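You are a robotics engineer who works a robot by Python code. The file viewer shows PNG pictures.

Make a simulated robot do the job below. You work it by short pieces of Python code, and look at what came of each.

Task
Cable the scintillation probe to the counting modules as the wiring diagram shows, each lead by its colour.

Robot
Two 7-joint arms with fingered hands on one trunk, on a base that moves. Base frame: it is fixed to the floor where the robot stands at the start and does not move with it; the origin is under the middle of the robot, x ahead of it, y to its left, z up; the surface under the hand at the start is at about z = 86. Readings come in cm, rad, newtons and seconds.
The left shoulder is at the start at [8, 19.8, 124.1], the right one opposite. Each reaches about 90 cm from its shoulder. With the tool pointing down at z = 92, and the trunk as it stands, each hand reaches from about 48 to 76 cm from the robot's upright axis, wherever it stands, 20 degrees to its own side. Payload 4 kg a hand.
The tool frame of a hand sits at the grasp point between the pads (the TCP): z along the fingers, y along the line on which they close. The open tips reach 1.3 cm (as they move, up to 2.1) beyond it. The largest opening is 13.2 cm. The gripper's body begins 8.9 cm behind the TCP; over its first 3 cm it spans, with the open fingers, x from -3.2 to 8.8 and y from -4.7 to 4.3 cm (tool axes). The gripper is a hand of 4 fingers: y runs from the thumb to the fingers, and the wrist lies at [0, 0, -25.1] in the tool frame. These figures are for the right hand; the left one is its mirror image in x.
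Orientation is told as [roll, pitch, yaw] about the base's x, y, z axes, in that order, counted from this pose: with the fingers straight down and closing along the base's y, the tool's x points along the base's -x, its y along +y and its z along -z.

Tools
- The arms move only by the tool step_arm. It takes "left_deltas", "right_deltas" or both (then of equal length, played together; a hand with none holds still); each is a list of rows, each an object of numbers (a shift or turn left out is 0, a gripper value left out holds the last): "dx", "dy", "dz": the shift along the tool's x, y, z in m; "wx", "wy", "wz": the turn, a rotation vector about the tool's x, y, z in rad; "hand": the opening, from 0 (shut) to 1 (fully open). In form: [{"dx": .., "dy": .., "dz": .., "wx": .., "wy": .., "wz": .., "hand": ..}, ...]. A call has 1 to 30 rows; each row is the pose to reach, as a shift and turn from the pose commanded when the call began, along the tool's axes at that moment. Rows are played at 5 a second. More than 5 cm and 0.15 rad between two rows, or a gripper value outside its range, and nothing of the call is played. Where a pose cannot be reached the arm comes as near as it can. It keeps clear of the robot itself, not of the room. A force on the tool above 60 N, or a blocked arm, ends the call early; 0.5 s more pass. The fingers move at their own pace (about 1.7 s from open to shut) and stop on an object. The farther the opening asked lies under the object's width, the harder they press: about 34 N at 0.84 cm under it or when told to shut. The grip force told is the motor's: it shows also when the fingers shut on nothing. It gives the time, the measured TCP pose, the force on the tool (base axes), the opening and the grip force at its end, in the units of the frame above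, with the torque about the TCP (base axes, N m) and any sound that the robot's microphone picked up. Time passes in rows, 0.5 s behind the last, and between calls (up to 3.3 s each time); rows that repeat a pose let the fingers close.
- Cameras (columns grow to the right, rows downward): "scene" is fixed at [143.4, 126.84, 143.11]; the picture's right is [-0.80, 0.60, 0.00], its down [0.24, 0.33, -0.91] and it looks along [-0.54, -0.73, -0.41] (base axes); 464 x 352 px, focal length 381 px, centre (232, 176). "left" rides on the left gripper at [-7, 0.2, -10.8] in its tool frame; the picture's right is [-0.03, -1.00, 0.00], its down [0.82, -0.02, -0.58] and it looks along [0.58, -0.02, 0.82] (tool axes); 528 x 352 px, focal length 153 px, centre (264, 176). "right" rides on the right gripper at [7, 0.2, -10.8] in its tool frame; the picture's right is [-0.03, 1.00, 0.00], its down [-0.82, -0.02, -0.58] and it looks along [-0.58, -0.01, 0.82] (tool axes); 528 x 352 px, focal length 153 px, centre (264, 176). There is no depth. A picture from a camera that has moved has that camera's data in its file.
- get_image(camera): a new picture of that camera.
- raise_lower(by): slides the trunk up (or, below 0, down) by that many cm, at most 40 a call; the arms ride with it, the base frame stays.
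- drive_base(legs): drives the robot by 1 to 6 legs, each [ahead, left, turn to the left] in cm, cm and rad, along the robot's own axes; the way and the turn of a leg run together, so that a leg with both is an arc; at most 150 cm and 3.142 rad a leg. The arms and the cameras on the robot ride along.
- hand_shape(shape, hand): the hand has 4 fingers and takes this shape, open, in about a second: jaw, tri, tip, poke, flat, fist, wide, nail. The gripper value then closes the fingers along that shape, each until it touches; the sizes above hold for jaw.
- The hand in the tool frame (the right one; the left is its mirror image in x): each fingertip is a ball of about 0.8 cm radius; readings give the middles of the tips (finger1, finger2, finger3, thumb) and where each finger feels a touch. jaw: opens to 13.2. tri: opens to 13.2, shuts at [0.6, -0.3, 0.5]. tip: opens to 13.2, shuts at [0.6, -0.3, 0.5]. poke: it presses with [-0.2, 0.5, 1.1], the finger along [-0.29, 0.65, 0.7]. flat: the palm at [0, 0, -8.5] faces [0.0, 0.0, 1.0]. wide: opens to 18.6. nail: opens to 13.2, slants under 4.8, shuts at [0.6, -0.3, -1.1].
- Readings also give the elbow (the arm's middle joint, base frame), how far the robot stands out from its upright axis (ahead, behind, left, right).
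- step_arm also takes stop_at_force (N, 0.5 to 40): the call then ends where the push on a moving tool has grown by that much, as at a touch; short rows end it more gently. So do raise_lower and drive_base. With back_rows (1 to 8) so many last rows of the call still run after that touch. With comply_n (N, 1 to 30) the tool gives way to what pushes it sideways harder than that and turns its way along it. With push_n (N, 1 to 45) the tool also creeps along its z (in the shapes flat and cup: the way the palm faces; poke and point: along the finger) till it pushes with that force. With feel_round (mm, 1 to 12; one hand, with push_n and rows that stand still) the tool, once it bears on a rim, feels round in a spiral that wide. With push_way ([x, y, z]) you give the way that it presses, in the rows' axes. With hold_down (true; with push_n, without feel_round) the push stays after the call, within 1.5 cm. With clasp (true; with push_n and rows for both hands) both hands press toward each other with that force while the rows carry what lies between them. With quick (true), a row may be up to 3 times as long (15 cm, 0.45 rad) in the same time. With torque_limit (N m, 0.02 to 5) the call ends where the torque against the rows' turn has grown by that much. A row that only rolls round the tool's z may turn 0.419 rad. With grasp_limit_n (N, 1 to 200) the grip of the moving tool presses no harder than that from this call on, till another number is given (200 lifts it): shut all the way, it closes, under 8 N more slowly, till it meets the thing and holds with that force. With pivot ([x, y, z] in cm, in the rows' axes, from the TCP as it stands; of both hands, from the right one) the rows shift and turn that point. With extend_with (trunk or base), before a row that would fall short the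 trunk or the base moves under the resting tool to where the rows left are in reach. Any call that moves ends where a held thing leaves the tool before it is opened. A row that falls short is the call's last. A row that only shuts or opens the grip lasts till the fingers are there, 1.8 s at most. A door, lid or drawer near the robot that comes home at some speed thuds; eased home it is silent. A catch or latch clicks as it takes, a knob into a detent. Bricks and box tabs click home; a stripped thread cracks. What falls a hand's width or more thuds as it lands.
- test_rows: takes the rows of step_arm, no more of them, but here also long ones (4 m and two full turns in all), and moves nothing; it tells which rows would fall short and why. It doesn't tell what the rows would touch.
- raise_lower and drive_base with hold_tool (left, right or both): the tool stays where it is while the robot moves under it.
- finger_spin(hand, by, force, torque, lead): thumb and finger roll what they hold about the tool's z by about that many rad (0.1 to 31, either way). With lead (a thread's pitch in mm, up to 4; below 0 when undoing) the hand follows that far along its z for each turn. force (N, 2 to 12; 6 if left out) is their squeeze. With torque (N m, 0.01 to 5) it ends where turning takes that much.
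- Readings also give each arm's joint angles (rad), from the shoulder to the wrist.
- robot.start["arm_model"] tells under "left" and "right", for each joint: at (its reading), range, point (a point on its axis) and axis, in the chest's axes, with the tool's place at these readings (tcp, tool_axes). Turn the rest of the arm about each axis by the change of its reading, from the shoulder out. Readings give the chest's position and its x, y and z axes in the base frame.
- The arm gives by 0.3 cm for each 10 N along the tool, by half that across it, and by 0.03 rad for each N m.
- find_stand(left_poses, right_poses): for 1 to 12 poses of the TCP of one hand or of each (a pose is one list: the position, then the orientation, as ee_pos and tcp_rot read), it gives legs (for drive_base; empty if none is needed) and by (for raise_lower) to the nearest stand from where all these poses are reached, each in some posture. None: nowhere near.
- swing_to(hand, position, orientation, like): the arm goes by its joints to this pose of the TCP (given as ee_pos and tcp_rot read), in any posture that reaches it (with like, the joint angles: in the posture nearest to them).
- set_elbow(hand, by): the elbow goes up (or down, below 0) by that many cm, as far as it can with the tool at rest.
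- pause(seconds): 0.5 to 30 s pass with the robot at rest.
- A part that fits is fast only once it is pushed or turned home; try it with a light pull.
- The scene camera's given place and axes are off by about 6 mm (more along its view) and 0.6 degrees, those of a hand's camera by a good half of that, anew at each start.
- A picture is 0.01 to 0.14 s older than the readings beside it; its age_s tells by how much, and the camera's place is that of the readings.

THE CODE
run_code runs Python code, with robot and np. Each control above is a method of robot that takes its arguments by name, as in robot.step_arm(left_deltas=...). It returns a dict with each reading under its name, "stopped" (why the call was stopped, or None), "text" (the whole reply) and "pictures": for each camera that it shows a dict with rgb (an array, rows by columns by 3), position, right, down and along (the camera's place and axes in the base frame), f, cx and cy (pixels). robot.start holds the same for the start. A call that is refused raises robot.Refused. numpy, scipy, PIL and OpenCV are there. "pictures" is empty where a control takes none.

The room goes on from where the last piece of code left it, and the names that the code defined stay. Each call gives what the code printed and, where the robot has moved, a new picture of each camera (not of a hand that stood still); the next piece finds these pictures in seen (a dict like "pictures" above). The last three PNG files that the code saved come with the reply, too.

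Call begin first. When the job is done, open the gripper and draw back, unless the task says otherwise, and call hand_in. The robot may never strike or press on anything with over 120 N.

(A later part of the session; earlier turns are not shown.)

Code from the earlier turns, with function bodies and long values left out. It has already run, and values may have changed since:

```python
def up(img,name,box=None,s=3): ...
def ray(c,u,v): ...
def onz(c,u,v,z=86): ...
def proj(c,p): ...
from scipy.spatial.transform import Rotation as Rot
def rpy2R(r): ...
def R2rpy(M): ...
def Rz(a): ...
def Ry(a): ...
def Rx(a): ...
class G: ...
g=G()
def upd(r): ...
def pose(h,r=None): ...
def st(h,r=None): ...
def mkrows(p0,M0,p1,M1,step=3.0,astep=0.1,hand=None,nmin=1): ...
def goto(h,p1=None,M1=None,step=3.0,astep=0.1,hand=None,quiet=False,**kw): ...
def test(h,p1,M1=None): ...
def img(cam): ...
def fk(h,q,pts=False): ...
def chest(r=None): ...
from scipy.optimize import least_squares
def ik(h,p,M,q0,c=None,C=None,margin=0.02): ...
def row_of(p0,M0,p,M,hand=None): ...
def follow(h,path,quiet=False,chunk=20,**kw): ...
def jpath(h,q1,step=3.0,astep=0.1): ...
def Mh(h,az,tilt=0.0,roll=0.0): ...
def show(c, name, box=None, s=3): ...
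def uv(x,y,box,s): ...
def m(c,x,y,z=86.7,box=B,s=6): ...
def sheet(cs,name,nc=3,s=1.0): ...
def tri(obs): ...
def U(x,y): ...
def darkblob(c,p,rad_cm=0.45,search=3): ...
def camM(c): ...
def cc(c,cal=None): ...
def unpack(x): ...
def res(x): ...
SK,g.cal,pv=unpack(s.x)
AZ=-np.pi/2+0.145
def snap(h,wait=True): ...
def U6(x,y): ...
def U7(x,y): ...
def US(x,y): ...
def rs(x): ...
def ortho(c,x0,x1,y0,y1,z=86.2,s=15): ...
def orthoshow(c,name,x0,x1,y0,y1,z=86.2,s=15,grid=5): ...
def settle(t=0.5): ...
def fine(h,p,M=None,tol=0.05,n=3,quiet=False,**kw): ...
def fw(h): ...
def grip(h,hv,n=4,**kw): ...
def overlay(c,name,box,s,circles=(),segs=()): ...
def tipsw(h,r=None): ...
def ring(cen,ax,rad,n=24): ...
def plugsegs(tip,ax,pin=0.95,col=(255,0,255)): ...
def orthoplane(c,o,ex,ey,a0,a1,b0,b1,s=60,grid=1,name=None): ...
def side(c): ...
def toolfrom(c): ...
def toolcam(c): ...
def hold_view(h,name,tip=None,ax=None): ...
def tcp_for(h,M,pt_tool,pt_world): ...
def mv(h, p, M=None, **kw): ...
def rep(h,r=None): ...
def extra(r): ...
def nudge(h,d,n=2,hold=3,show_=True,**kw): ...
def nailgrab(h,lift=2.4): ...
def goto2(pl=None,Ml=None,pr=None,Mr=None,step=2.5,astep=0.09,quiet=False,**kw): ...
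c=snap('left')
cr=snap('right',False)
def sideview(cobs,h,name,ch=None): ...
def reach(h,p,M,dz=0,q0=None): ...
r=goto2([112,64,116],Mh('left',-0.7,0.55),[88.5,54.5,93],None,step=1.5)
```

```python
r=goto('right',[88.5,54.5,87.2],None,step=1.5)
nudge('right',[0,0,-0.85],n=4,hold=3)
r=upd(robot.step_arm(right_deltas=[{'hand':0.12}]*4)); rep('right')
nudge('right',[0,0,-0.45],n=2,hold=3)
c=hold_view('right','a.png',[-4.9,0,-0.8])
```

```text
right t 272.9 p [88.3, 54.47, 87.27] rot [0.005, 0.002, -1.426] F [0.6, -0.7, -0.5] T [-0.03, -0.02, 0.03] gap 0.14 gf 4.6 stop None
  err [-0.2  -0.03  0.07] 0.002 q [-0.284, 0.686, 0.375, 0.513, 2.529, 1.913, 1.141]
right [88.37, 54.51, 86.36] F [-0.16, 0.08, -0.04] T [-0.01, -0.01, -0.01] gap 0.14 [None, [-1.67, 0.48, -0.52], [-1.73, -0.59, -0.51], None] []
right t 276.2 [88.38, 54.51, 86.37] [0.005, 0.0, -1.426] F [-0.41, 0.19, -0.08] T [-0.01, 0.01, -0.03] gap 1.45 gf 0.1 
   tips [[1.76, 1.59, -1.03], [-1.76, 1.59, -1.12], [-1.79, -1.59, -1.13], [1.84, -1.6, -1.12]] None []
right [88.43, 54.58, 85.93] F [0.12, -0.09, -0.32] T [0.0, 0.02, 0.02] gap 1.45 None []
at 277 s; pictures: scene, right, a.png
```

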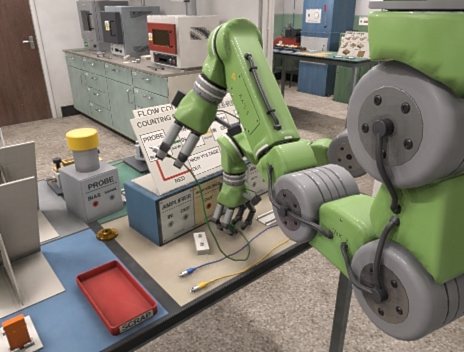

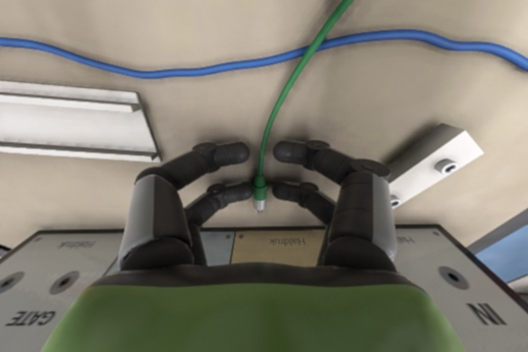

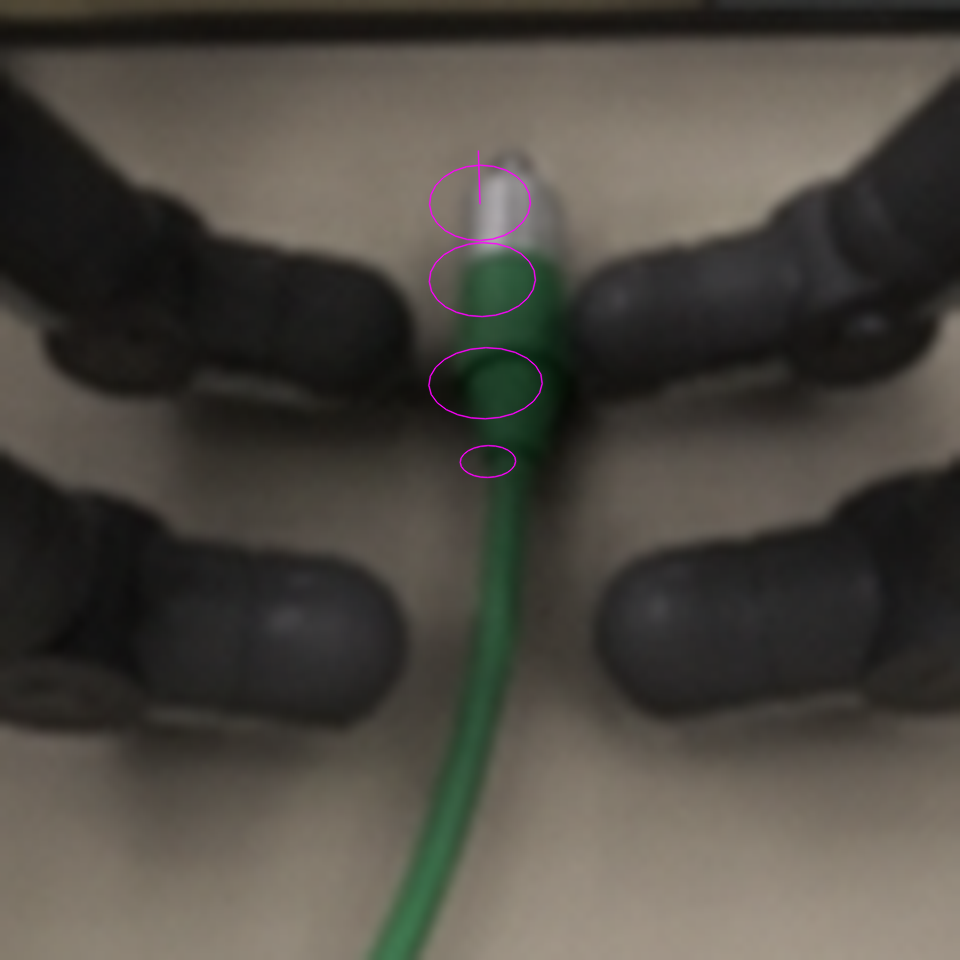

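```python
nudge('right',[-0.25,0.0,0],n=2,hold=2)
nailgrab('right')
c=hold_view('right','a.png',[-4.9,0,-0.8])
```

```text
right [88.13, 54.46, 85.93] F [0.23, -0.15, -0.07] T [-0.05, -0.01, -0.01] gap 1.45 None []
right t 280.1 [88.11, 54.38, 85.85] [0.005, -0.002, -1.426] F [-0.49, 0.64, 2.76] T [0.04, 0.02, 0.03] gap 1.59 gf 0.1 
   tips [[1.81, 1.56, -1.07], [-1.76, 1.59, -1.12], [-1.79, -1.59, -1.13], [1.84, -1.6, -1.12]] [[1.84, 1.63, -0.29], None, None, [1.81, -1.56, -0.31]] []
right t 281.8 [88.2, 54.48, 85.66] [0.005, 0.0, -1.426] F [0.17, 0.34, 3.76] T [-0.02, 0.0, 0.03] gap 0.19 gf 4.7 
   tips [[1.85, 0.71, -0.98], [-1.8, 1.16, -1.2], [-1.75, -1.17, -1.13], [1.79, -0.68, -0.97]] [[1.78, 0.72, -0.18], [-1.91, 0.66, -1.03], [-1.83, -0.56, -1.07], None] []
right [88.14, 54.48, 88.03] F [-0.07, 0.35, 0.13] T [0.02, -0.02, 0.0] gap 0.17 [None, [-1.96, 0.67, -1.01], [-1.78, -0.6, -1.08], None] []
right t 284.4 [88.14, 54.5, 88.03] [0.005, 0.0, -1.426] F [-0.25, 0.07, 0.06] T [-0.02, 0.01, -0.01] gap 0.1 gf 9.9 
   tips [[1.78, 0.6, -1.05], [-1.75, 1.06, -1.14], [-1.74, -1.03, -1.03], [1.81, -0.65, -1.05]] [None, [-1.91, 0.68, -1.05], [-1.81, -0.48, -1.01], None] []
at 285 s; pictures: scene, right, a.png
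```

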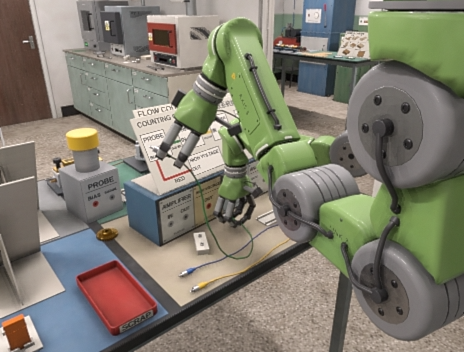

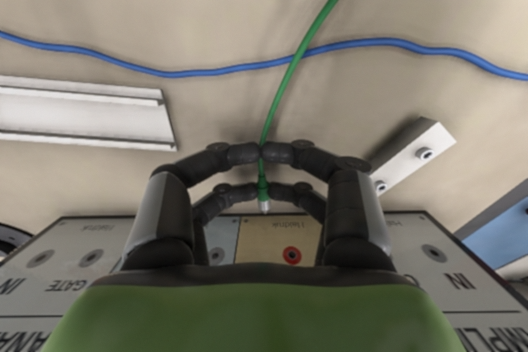

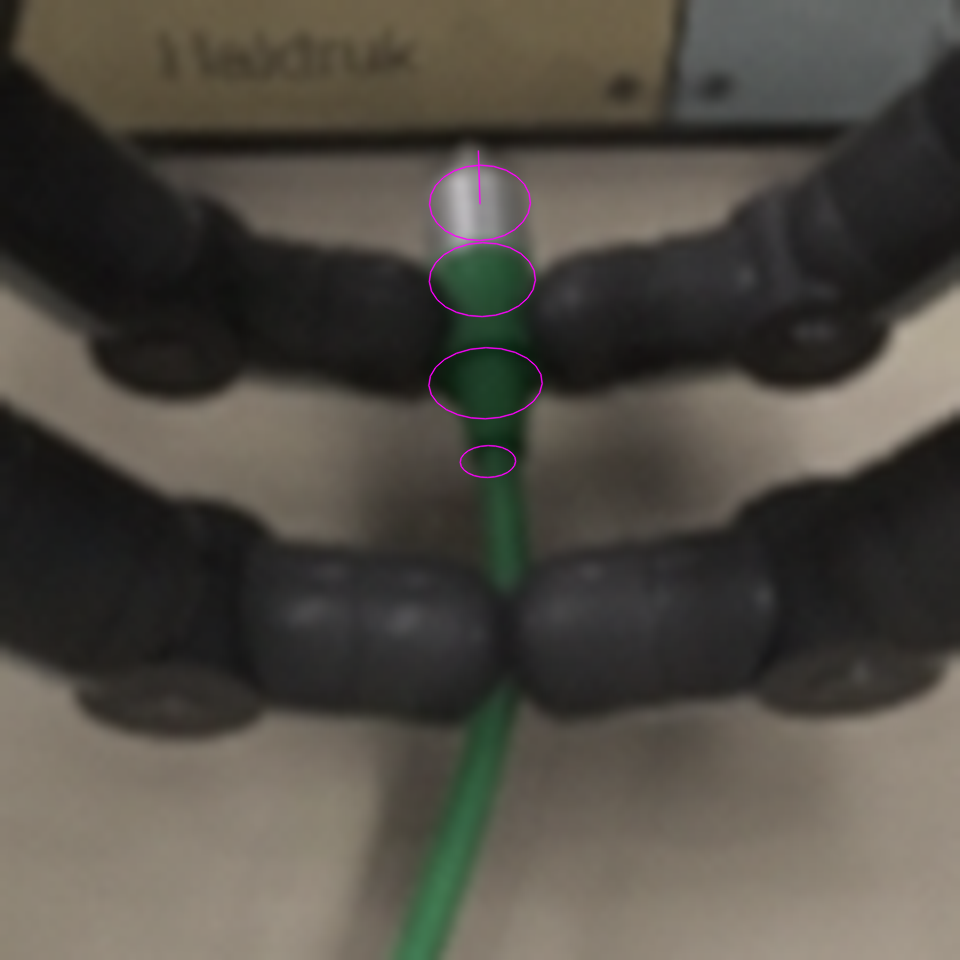

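```python
r=upd(robot.step_arm(right_deltas=[{'hand':0.0}]*4,left_deltas=[{'hand':0.0}]*4,grasp_limit_n=16)); rep('right'); rep('left')
r=goto2([110,64,113],Mh('left',-1.0,0.4),[78,60,104],None,quiet=True)
r=upd(robot.raise_lower(by=6)); print(r['chest position'])
r=goto2([100,63,113],Mh('left',AZ-0.4,0.35),[68,62,113],Mh('right',AZ),quiet=True)
r=goto('left',[92,63,112],Mh('left',AZ-1.0,0.3),quiet=True)
r=goto('left',[82,63,109],Mh('left',AZ-np.pi/2,0.55))
c=snap('left'); cr=snap('right',False); sideview(c,'right','a.png',cr); hold_view('right','b.png',[-5.0,0.1,-0.85],[-1,0.03,0])
rep('right')
```

```text
right t 285.4 [88.14, 54.49, 88.03] [0.005, 0.0, -1.426] F [0.28, -0.14, -0.16] T [-0.01, -0.03, -0.01] gap 0.0 gf 15.9 
   tips [[1.78, 0.66, -1.09], [-1.89, 1.11, -1.18], [-1.8, -1.03, -1.11], [1.81, -0.65, -1.05]] [None, [-1.93, 0.67, -0.93], [-1.78, -0.46, -0.98], None] []
left t 285.4 [112.03, 64.04, 115.81] [-0.001, 0.545, 2.437] F [0.03, -0.01, -0.24] T [0.01, 0.02, -0.01] gap 0.05 gf 16.3 
   tips [[-1.84, 0.51, -1.27], [1.85, 1.08, -1.17], [1.77, -1.07, -1.18], [-1.83, -0.46, -1.17]] [None, [1.83, 0.53, -0.78], [1.87, -0.63, -0.74], None] []
[88.89, 117.74, 140.31]
left t 296.8 p [81.98, 63.03, 109.1] rot [0.004, 0.553, 0.148] F [-0.4, 0.4, -0.3] T [0.02, 0.01, 0.01] gap 0.04 gf 16.1 stop None
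  err [-0.02  0.03  0.1 ] 0.005 q [-0.339, 0.147, 1.009, 0.897, 2.866, 2.21, -0.171]
right t 297.7 [67.95, 61.99, 113.09] [-0.003, -0.002, -1.426] F [-0.19, -0.24, -0.18] T [-0.01, 0.0, 0.01] gap 0.0 gf 15.9 
   tips [[1.78, 0.66, -1.09], [-1.89, 1.11, -1.18], [-1.8, -1.03, -1.11], [1.81, -0.65, -1.05]] [None, [-1.85, 0.61, -0.96], [-1.78, -0.43, -0.96], None] []
at 299 s; pictures: scene, right, left, a.png, b.png
```

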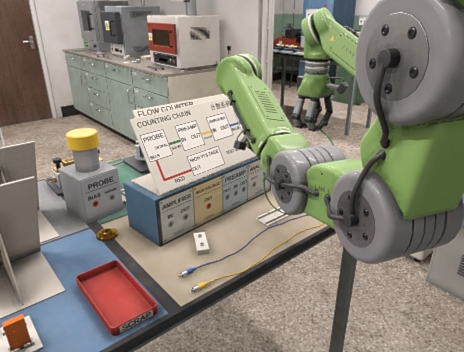

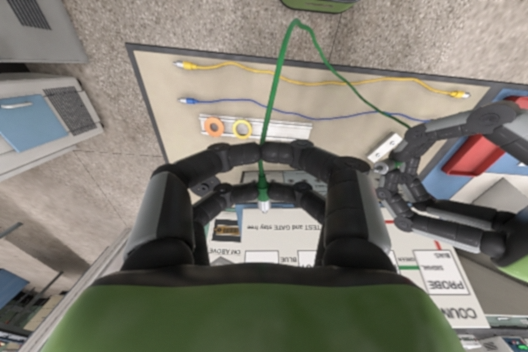

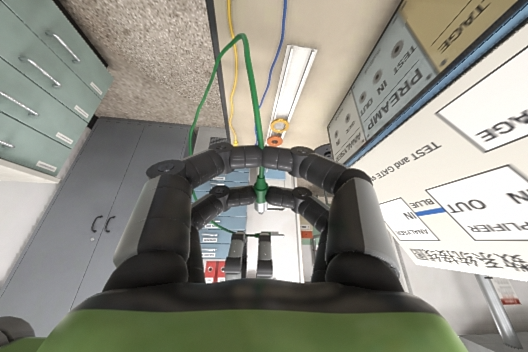

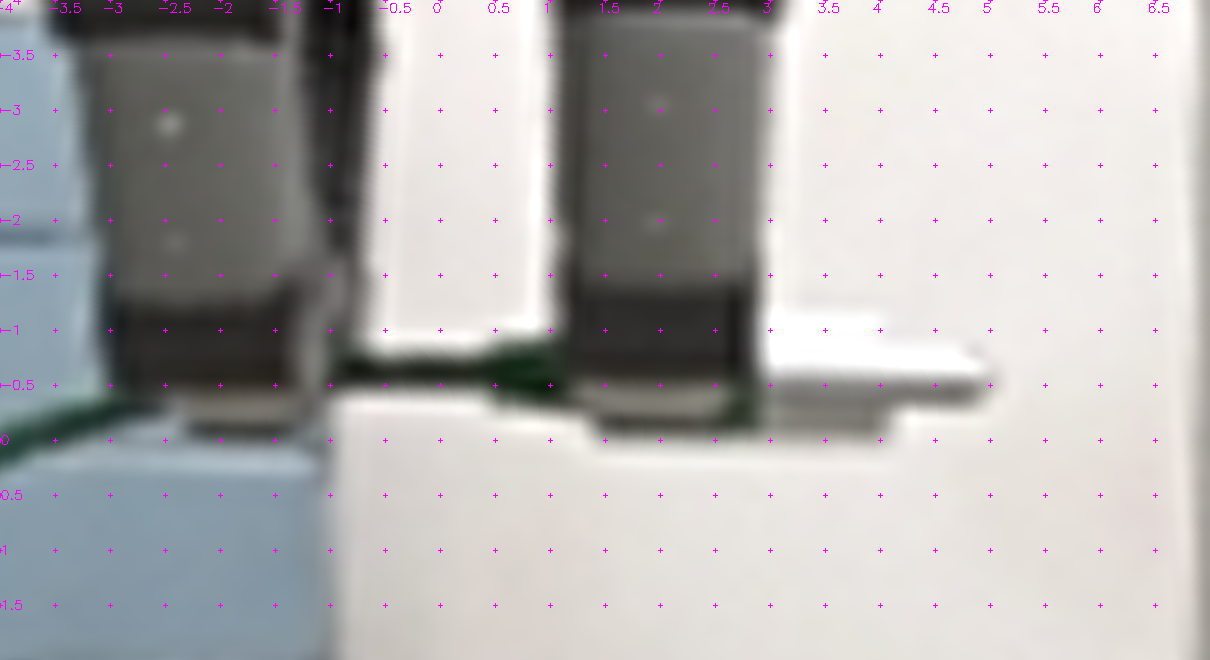

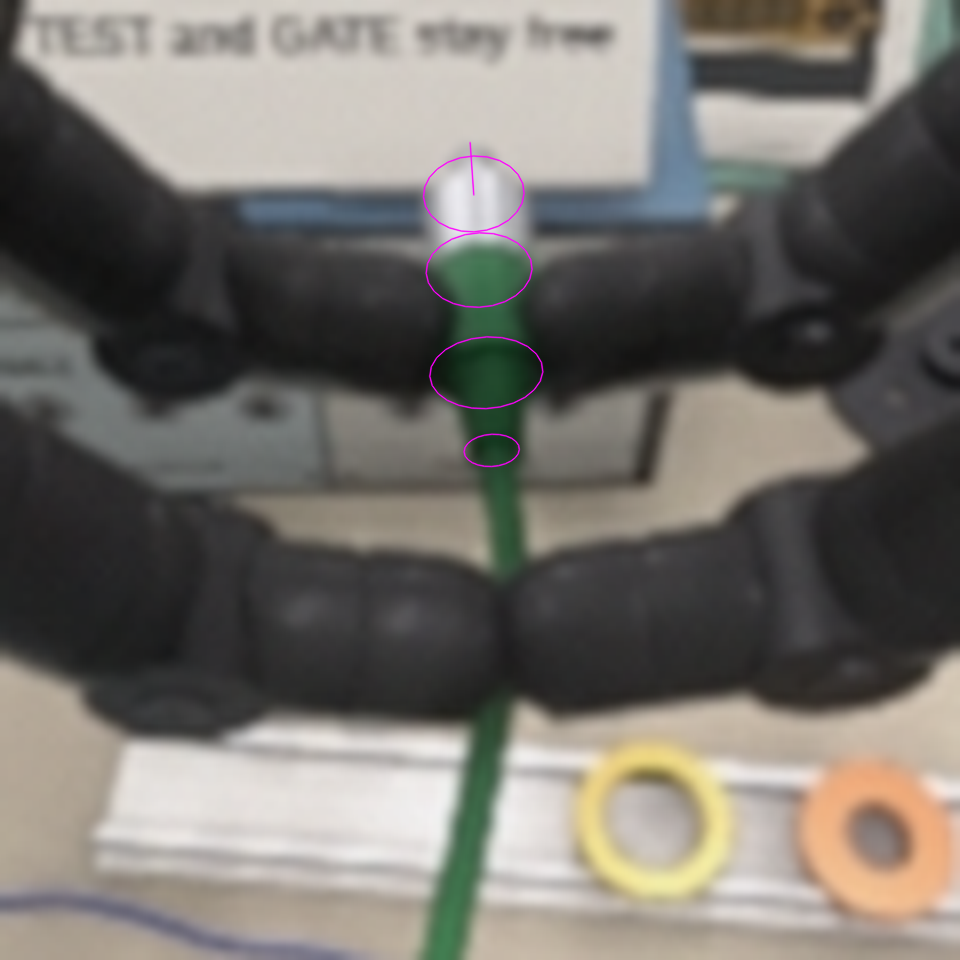

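```python
g.tip={'right':(np.array([-5.02,0.08,-0.75]),np.array([-1,0.03,0.]))}
r=goto('left',[92,63,112],Mh('left',AZ-0.9,0.25),quiet=True)
r=goto2([97,62,112],Mh('left',AZ,0.0),[72,62,111],Mh('right',AZ+0.8,0.3),quiet=True)
r=goto('right',[83,59,108],Mh('right',AZ+np.pi/2,0.55))
c=snap('right'); cl=snap('left',False); sideview(c,'left','a.png',cl); hold_view('left','b.png',[4.95,0.0,-0.65],[1,0,0])
rep('left')
```

```text
right t 306.9 p [83.07, 59.25, 108.05] rot [-0.002, -0.548, 0.151] F [-0.7, 0.1, 0.1] T [0.0, 0.02, 0.03] gap 0.0 gf 16.0 stop None
  err [0.07 0.25 0.05] 0.006 q [0.033, 0.25, 1.096, 0.517, 2.798, 2.412, -0.881]
left t 307.6 [96.87, 62.01, 112.17] [-0.004, 0.003, 1.709] F [-0.09, -0.33, -0.24] T [-0.01, 0.01, 0.03] gap 0.0 gf 16.2 
   tips [[-1.81, 0.37, -1.25], [1.85, 1.08, -1.17], [1.77, -1.07, -1.18], [-1.83, -0.46, -1.17]] [None, [1.87, 0.51, -0.82], [1.85, -0.61, -0.86], None] []
at 308 s; pictures: scene, right, left, a.png, b.png
```

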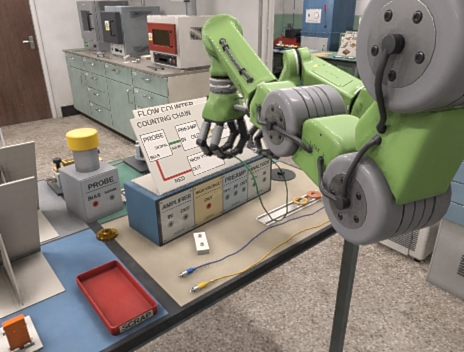

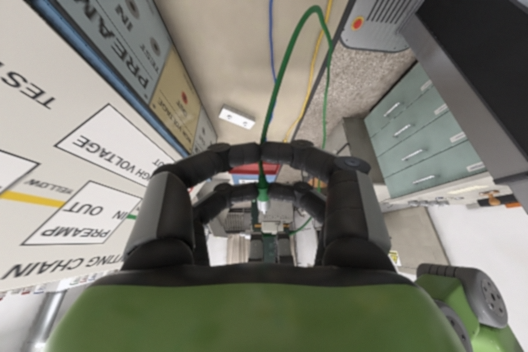

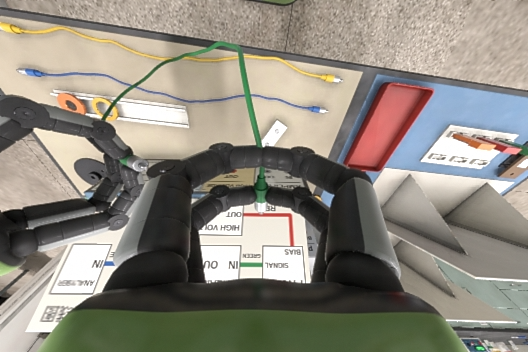

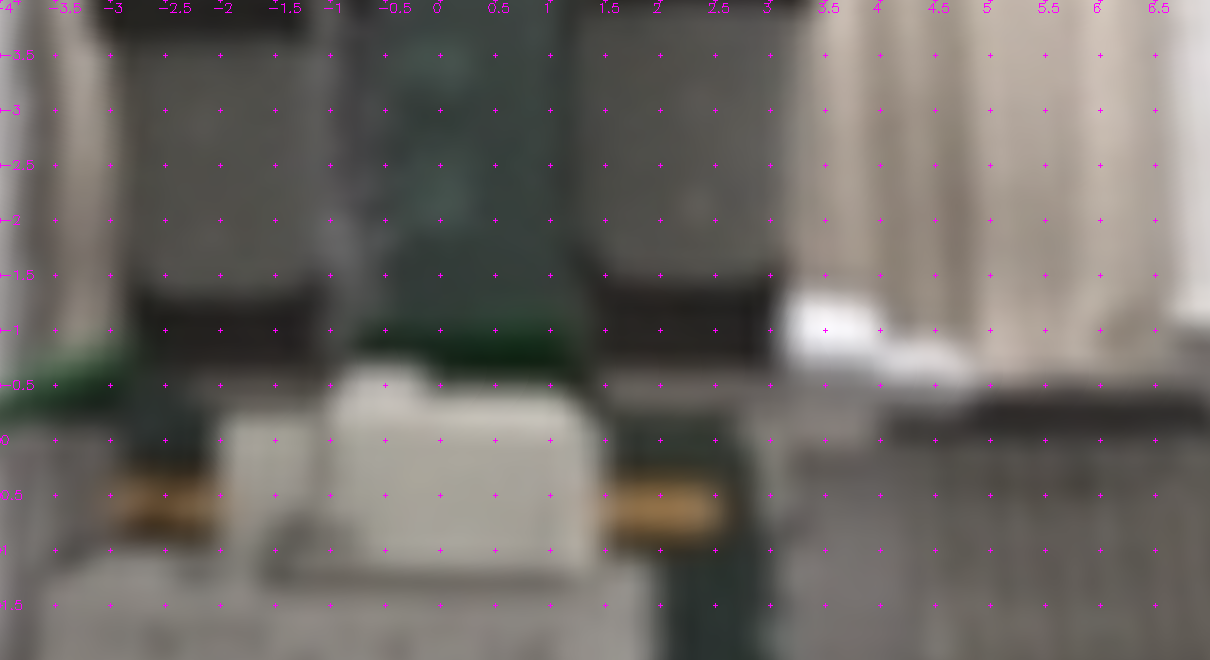

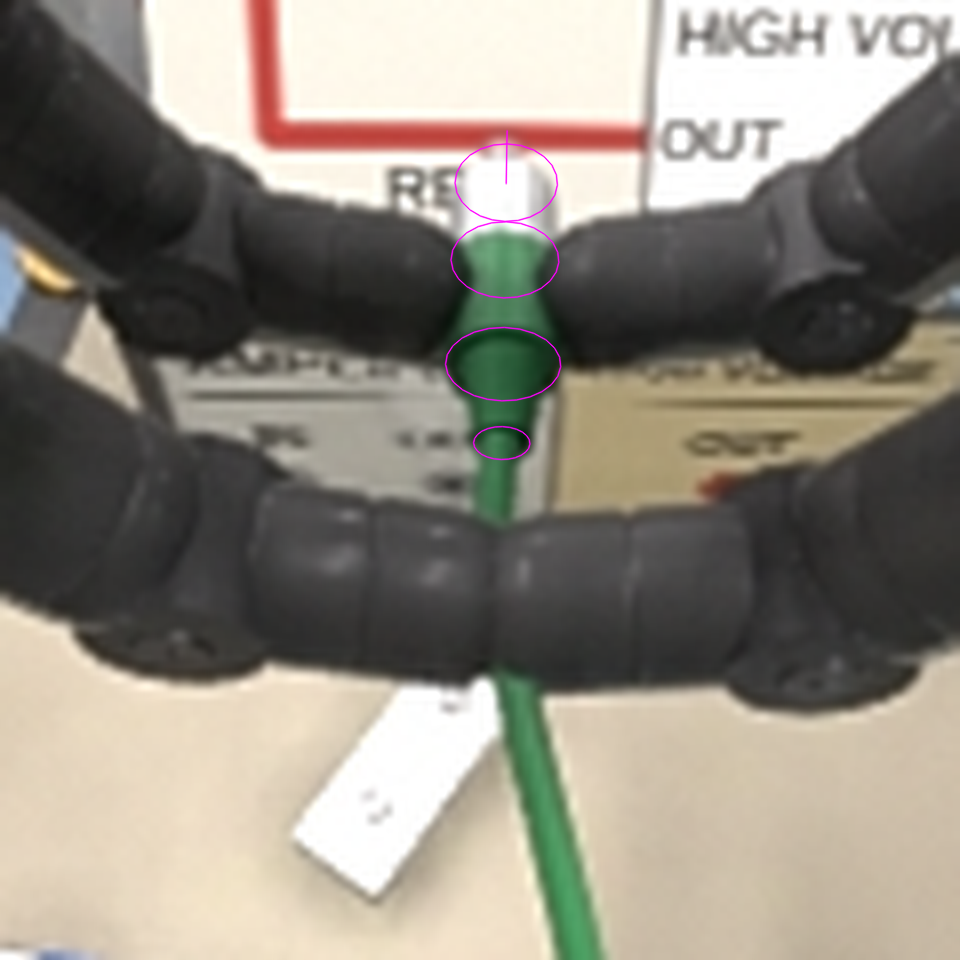

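```python
g.tip['left']=(np.array([4.9,0.0,-0.56]),np.array([1,0,0.07]))
NP=np.array([np.cos(AZ),np.sin(AZ),0])
def frame(n):
    n=np.array(n,float); z=np.array([0,0,1.]); return np.array([n,np.cross(z,n),z])   # forward, left, up
def plugpose(h,sock,n,back,roll=0.0,pitch=0.0):
    t,a=g.tip[h]; a=a/np.linalg.norm(a)
    az=np.arctan2(n[1],n[0]); M=Mh(h,az,pitch,roll)
    f=fw(h); v=np.cross(a,f); ang=np.arcsin(np.linalg.norm(v))
    if ang>1e-6: M=M@Rot.from_rotvec(v/np.linalg.norm(v)*ang).as_matrix()
    return np.array(sock)-back*np.array(n)-M@t,M
def locate(c,feats,verbose=True):
    ob=[]
    for k,p in feats.items():
        q=darkblob(c,p,search=3)
        if q is not None and np.linalg.norm(q-proj(c,p))<3.5: ob.append((k,p,q))
    if not ob: print('no features'); return c
    def f(x):
        c2=cc(c,x); return np.r_[np.ravel([(proj(c2,p)-q)/0.25 for k,p,q in ob]),x[:3]/0.08,x[3:]/0.003]
    s=least_squares(f,np.zeros(6),loss='soft_l1'); c2=cc(c,s.x)
    if verbose: print(' feats',[(k,(q-proj(c2,p)).round(1).tolist()) for k,p,q in ob],'corr',s.x.round(3))
    return c2
def tipstate(h,sock,n,feats,name=None,s=8):
    c=snap(h); c2=locate(c,feats); p,M=toolfrom(c2); t,a=g.tip[h]; F=frame(n)
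    e=F@(p+M@t-sock); pr,Mr=pose(h); er=F@(pr+Mr@t-sock); ad=F@(M@a/np.linalg.norm(a))
    print(' tip fwd/left/up: vision',e.round(2),'readings',er.round(2),'axis',ad.round(3))
    if name:
        rings=[(ring(sock,n,0.28),(0,255,0)),(ring(sock,n,0.85),(0,255,0))]
        overlay(c2,name,(194,95,334,215),s,[],plugsegs(p+M@t,M@a)+rings)
    return e,er
r=goto2([110,64,113],Mh('left',-1.0,0.4),[80,58,106],Mh('right',AZ+0.3,0.1),quiet=True)
r=upd(robot.raise_lower(by=-8)); print(r['chest position'])
p,M=plugpose('right',SK['PIN'],NP,3.0)
r=goto2([114,62,113],Mh('left',-0.8,0.5),p+[0,0,1],M,step=1.5)
p,M=plugpose('right',SK['PIN'],NP,1.5); settle(); goto('right',p,M,step=0.8)
e=tipstate('right',SK['PIN'],NP,SK,'a.png')
```

```text
[88.74, 117.79, 133.29]
left [113.91, 61.88, 112.81] [0.004, 0.499, 2.341] err [-0.1 -0.1 -0.2] F [-0.5, -0.1, -0.3] gf 15.7 q [-0.131, -0.124, 1.529, 0.897, 1.775, 2.489, 1.241]
right [79.83, 53.39, 91.6] [0.0, 0.0, -1.457] err [-0.   0.  -0.2] F [0.5, 0.9, -0.4] gf 15.9 q [-0.136, 0.564, 0.597, 0.569, 2.395, 2.145, 0.897]
[]
right t 317.1 p [80.31, 51.69, 90.83] rot [0.0, -0.001, -1.456] F [-0.6, 0.2, -0.1] T [0.0, -0.02, -0.03] gap 0.0 gf 16.0 stop None
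  err [ 0.22 -0.18  0.05] 0.001 q [-0.14, 0.679, 0.475, 0.52, 2.449, 2.054, 0.953]
 feats [('AIN', [0.1, 0.1]), ('AOUT', [-0.1, -0.1]), ('TEST', [-0.0, -0.1]), ('PIN', [-0.0, -0.0]), ('POUT', [-0.0, 0.1])] corr [ 0.04   0.065  0.032 -0.001 -0.002 -0.001]
 tip fwd/left/up: vision [-1.25  0.18  0.14] readings [-1.29  0.19  0.06] axis [1.    0.001 0.004]
at 318 s; pictures: scene, right, left, a.png
```

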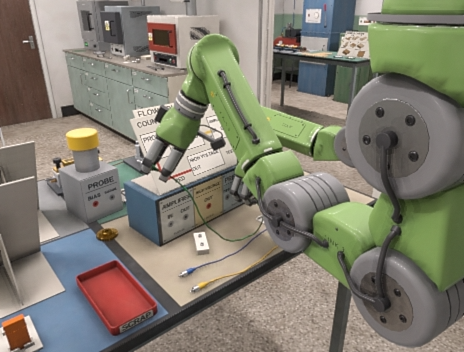

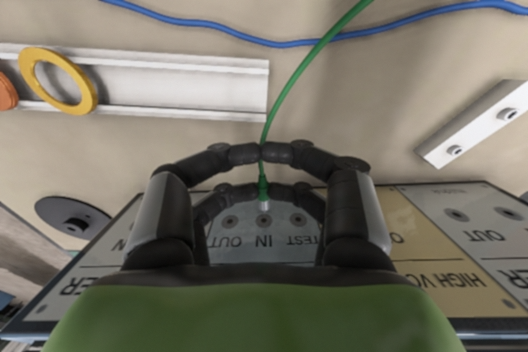

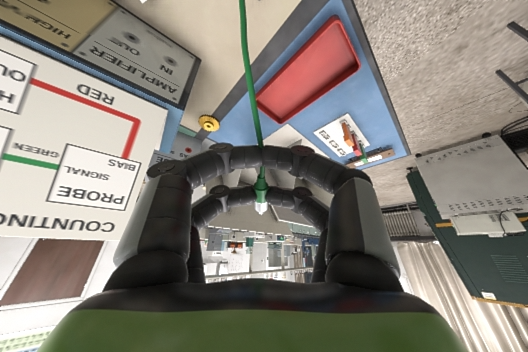

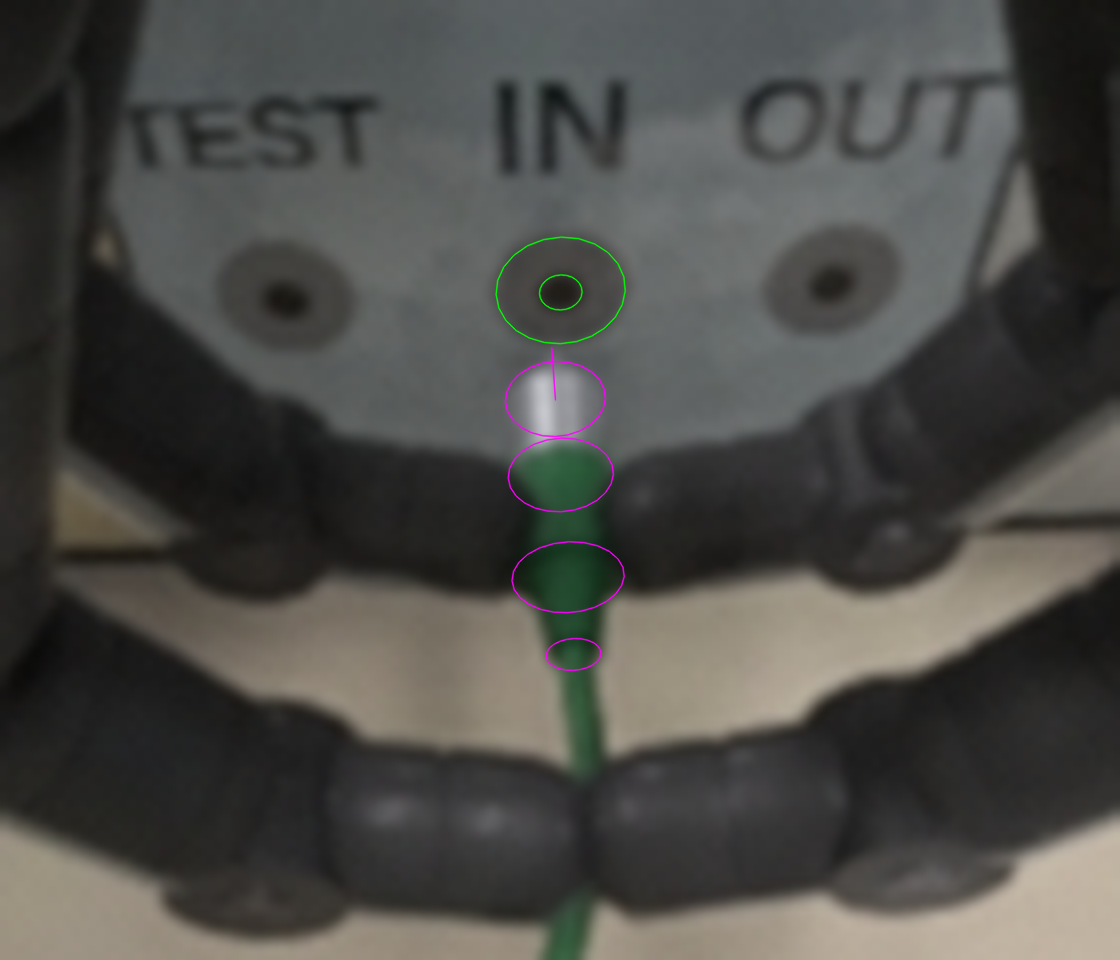

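```python
def pstep(h,n,d,hold=4,nn=1,**kw):
    F=frame(n); r=nudge(h,F.T@np.array(d,float),n=nn,hold=hold,show_=False,**kw)
    f=F@np.array(r.get(h+'_mean force',r[h+'_contact_force']))
    return r,f
def tiprel(h,sock,n):
    pr,Mr=pose(h); return frame(n)@(pr+Mr@g.tip[h][0]-sock)
def align(h,sock,n,feats,back=0.4,name='a.png',its=3,tol=0.06):
    for i in range(its+1):
        e,er=tipstate(h,sock,n,feats,name)
        if (np.abs(e[1:]).max()<tol and abs(e[0]+back)<0.2) or i==its: break
        pstep(h,n,[-back-e[0],-e[1],-e[2]],hold=3,nn=2)
    return e
def feed(h,sock,n,steps,d=0.2,fmax=6):
    for i in range(steps):
        r,f=pstep(h,n,[d,0,0])
        print(i,'tip',tiprel(h,sock,n).round(2),'F',f.round(1),'gf',r[h+'_grasp_force'],extra(r))
        if -f[0]>fmax or r['stopped']: break
e=align('right',SK['PIN'],NP,SK)
feed('right',SK['PIN'],NP,7,0.2,4)
e=tipstate('right',SK['PIN'],NP,SK,'b.png')
```

```text
feats [('AIN', [0.1, 0.1]), ('AOUT', [-0.1, -0.1]), ('TEST', [-0.0, -0.1]), ('PIN', [0.0, -0.1]), ('POUT', [-0.0, 0.1])] corr [ 0.033  0.064  0.036 -0.001 -0.002 -0.001]
 tip fwd/left/up: vision [-1.24  0.18  0.14] readings [-1.28  0.18  0.06] axis [1.    0.001 0.004]
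 feats [('AIN', [0.1, 0.1]), ('AOUT', [-0.2, -0.0]), ('TEST', [-0.0, -0.1]), ('PIN', [0.2, -0.0]), ('POUT', [-0.1, -0.0])] corr [-0.     0.124 -0.01  -0.002 -0.001 -0.002]
 tip fwd/left/up: vision [-0.47 -0.02  0.07] readings [-0.68 -0.09 -0.06] axis [1.    0.001 0.004]
 feats [('AOUT', [-0.0, 0.1]), ('TEST', [-0.0, -0.1]), ('PIN', [0.2, -0.0]), ('POUT', [-0.0, 0.0])] corr [-0.05   0.013 -0.017 -0.    -0.001 -0.001]
 tip fwd/left/up: vision [-0.36 -0.   -0.04] readings [-0.55  0.04 -0.16] axis [1.    0.002 0.002]
0 tip [-0.31 -0.09 -0.1 ] F [-0.4  0.  -0.2] gf 16.8 []
1 tip [-0.07 -0.07 -0.07] F [-0.1 -0.2 -0.2] gf 15.8 []
2 tip [ 0.07  0.06 -0.18] F [-1.8 -0.1  0.6] gf 16.0 []
3 tip [ 0.29  0.1  -0.17] F [-3.5 -0.1  0.6] gf 15.9 []
4 tip [ 0.28 -0.08 -0.21] F [-5.2  0.3  1. ] gf 16.1 []
 feats [('AOUT', [0.0, 0.0]), ('POUT', [-0.0, -0.1]), ('NIN', [-0.0, 0.1])] corr [ 0.014  0.09   0.045 -0.001 -0.001  0.   ]
 tip fwd/left/up: vision [ 0.42  0.   -0.13] readings [ 0.28 -0.08 -0.21] axis [ 1.    -0.001 -0.002]
at 327 s; pictures: scene, right, a.png, b.png
```

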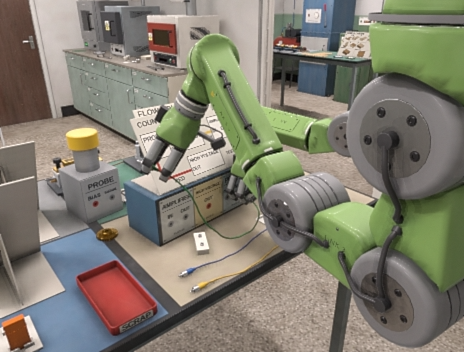

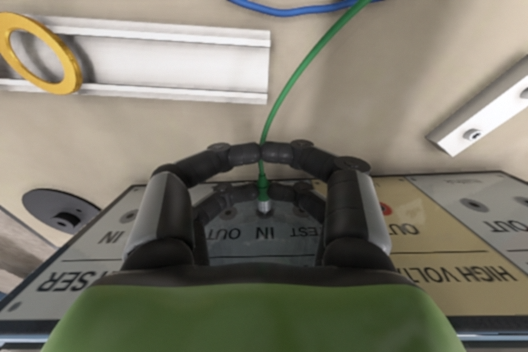

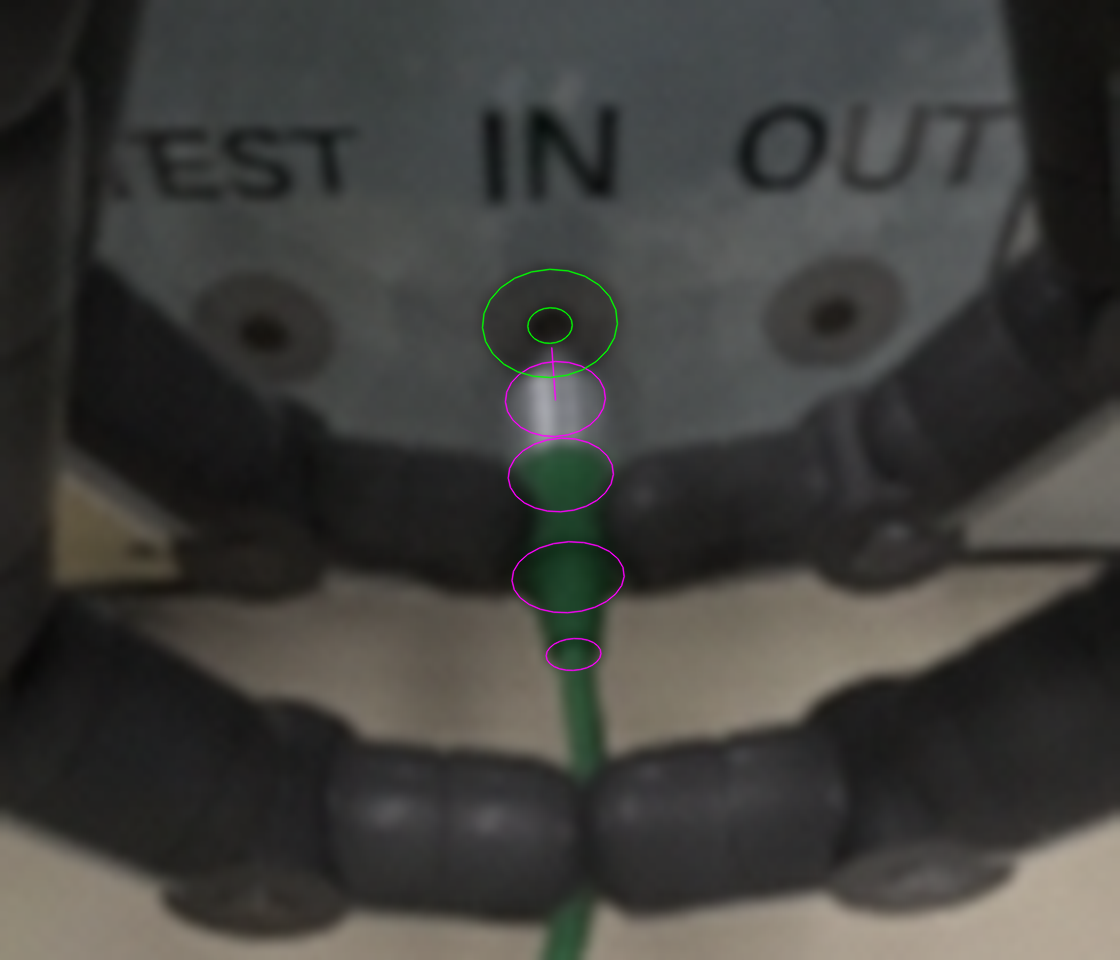

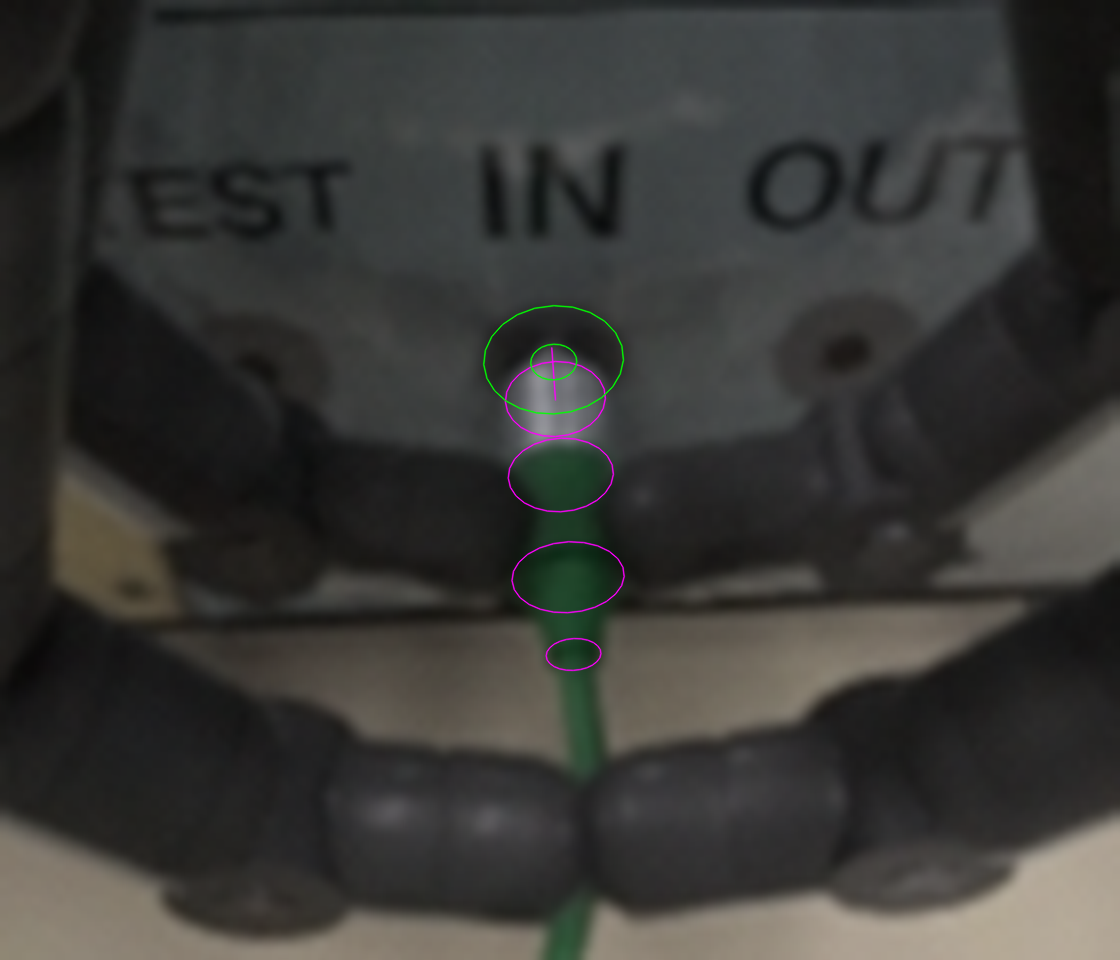

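```python
r,f=pstep('right',NP,[0,0,0.1]); print(tiprel('right',SK['PIN'],NP).round(2),f.round(1))
feed('right',SK['PIN'],NP,6,0.15,9.5)
e=tipstate('right',SK['PIN'],NP,SK,'b.png'); rep('right')
```

```text
[ 0.33 -0.1  -0.17] [-6.6  0.5  0.6]
0 tip [ 0.36 -0.04 -0.21] F [-7.5  0.7  0.2] gf 15.9 []
1 tip [ 0.43 -0.12 -0.17] F [-8.9  0.5  0.5] gf 16.2 []
2 tip [ 0.48 -0.04 -0.29] F [-11.3   0.2   0.8] gf 15.8 []
 feats [('AOUT', [-0.1, 0.1]), ('HV', [1.7, 0.0]), ('POUT', [-0.1, -0.4]), ('NIN', [0.0, 0.1])] corr [-0.042  0.043  0.015 -0.001  0.    -0.002]
 tip fwd/left/up: vision [ 0.69 -0.02 -0.12] readings [ 0.48 -0.05 -0.3 ] axis [ 1.    -0.002 -0.001]
right t 332.2 [80.35, 49.9, 90.49] [0.0, 0.002, -1.459] F [-1.28, 11.99, 0.77] T [-0.13, -0.01, 0.0] gap 0.0 gf 16.4 
   tips [[1.78, 0.66, -1.09], [-1.89, 1.11, -1.18], [-1.71, -1.07, -1.21], [1.73, -0.68, -1.05]] [None, [-1.88, 0.59, -0.82], [-1.79, -0.5, -0.87], None] []
at 332 s; pictures: scene, b.png
```

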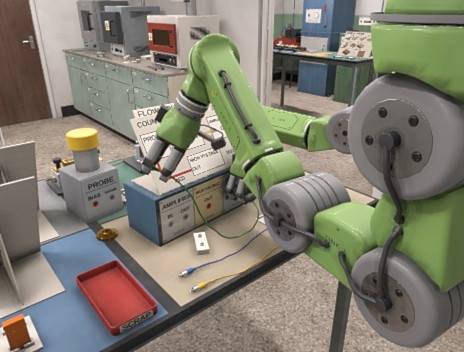

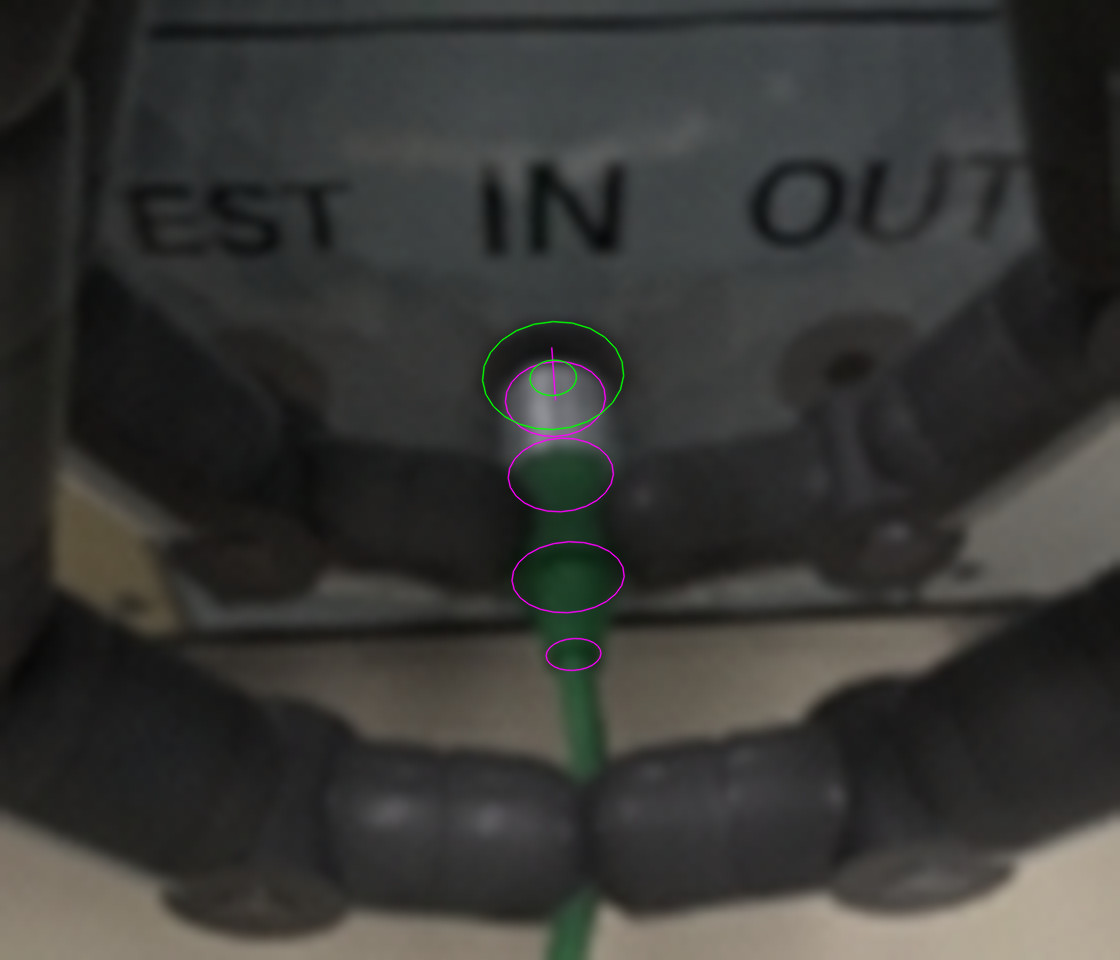

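```python
for i in range(8):
    r,f=pstep('right',NP,[-0.15,0,0]); print(i,tiprel('right',SK['PIN'],NP).round(2),f.round(1),extra(r))
    if f[0]>1.0: break
e=tipstate('right',SK['PIN'],NP,SK,'b.png'); rep('right')
```

```text
0 [ 0.49 -0.03 -0.29] [-10.3  -0.1   0.6] []
1 [ 0.47 -0.04 -0.25] [-4.9  0.4  0.5] []
2 [ 0.61 -0.09 -0.05] [-0.7  0.9 -0.7] []
3 [ 0.59 -0.09 -0.06] [2.6 0.3 0.1] []
 feats [('AOUT', [0.0, 0.1]), ('POUT', [-0.0, -0.5]), ('NIN', [0.0, 0.1])] corr [ 0.005  0.188  0.005 -0.002 -0.001 -0.002]
 tip fwd/left/up: vision [ 0.61 -0.    0.  ] readings [ 0.59 -0.09 -0.06] axis [ 1.    -0.001 -0.001]
right t 337.1 [80.31, 49.79, 90.73] [-0.002, 0.002, -1.456] F [0.24, -2.76, 0.08] T [0.04, 0.0, 0.03] gap 0.0 gf 16.5 
   tips [[1.78, 0.66, -1.09], [-1.83, 1.09, -1.07], [-1.79, -0.94, -1.01], [1.73, -0.68, -1.05]] [None, [-2.03, 0.59, -0.85], [-1.88, -0.44, -0.83], None] []
at 337 s; pictures: scene, b.png
```

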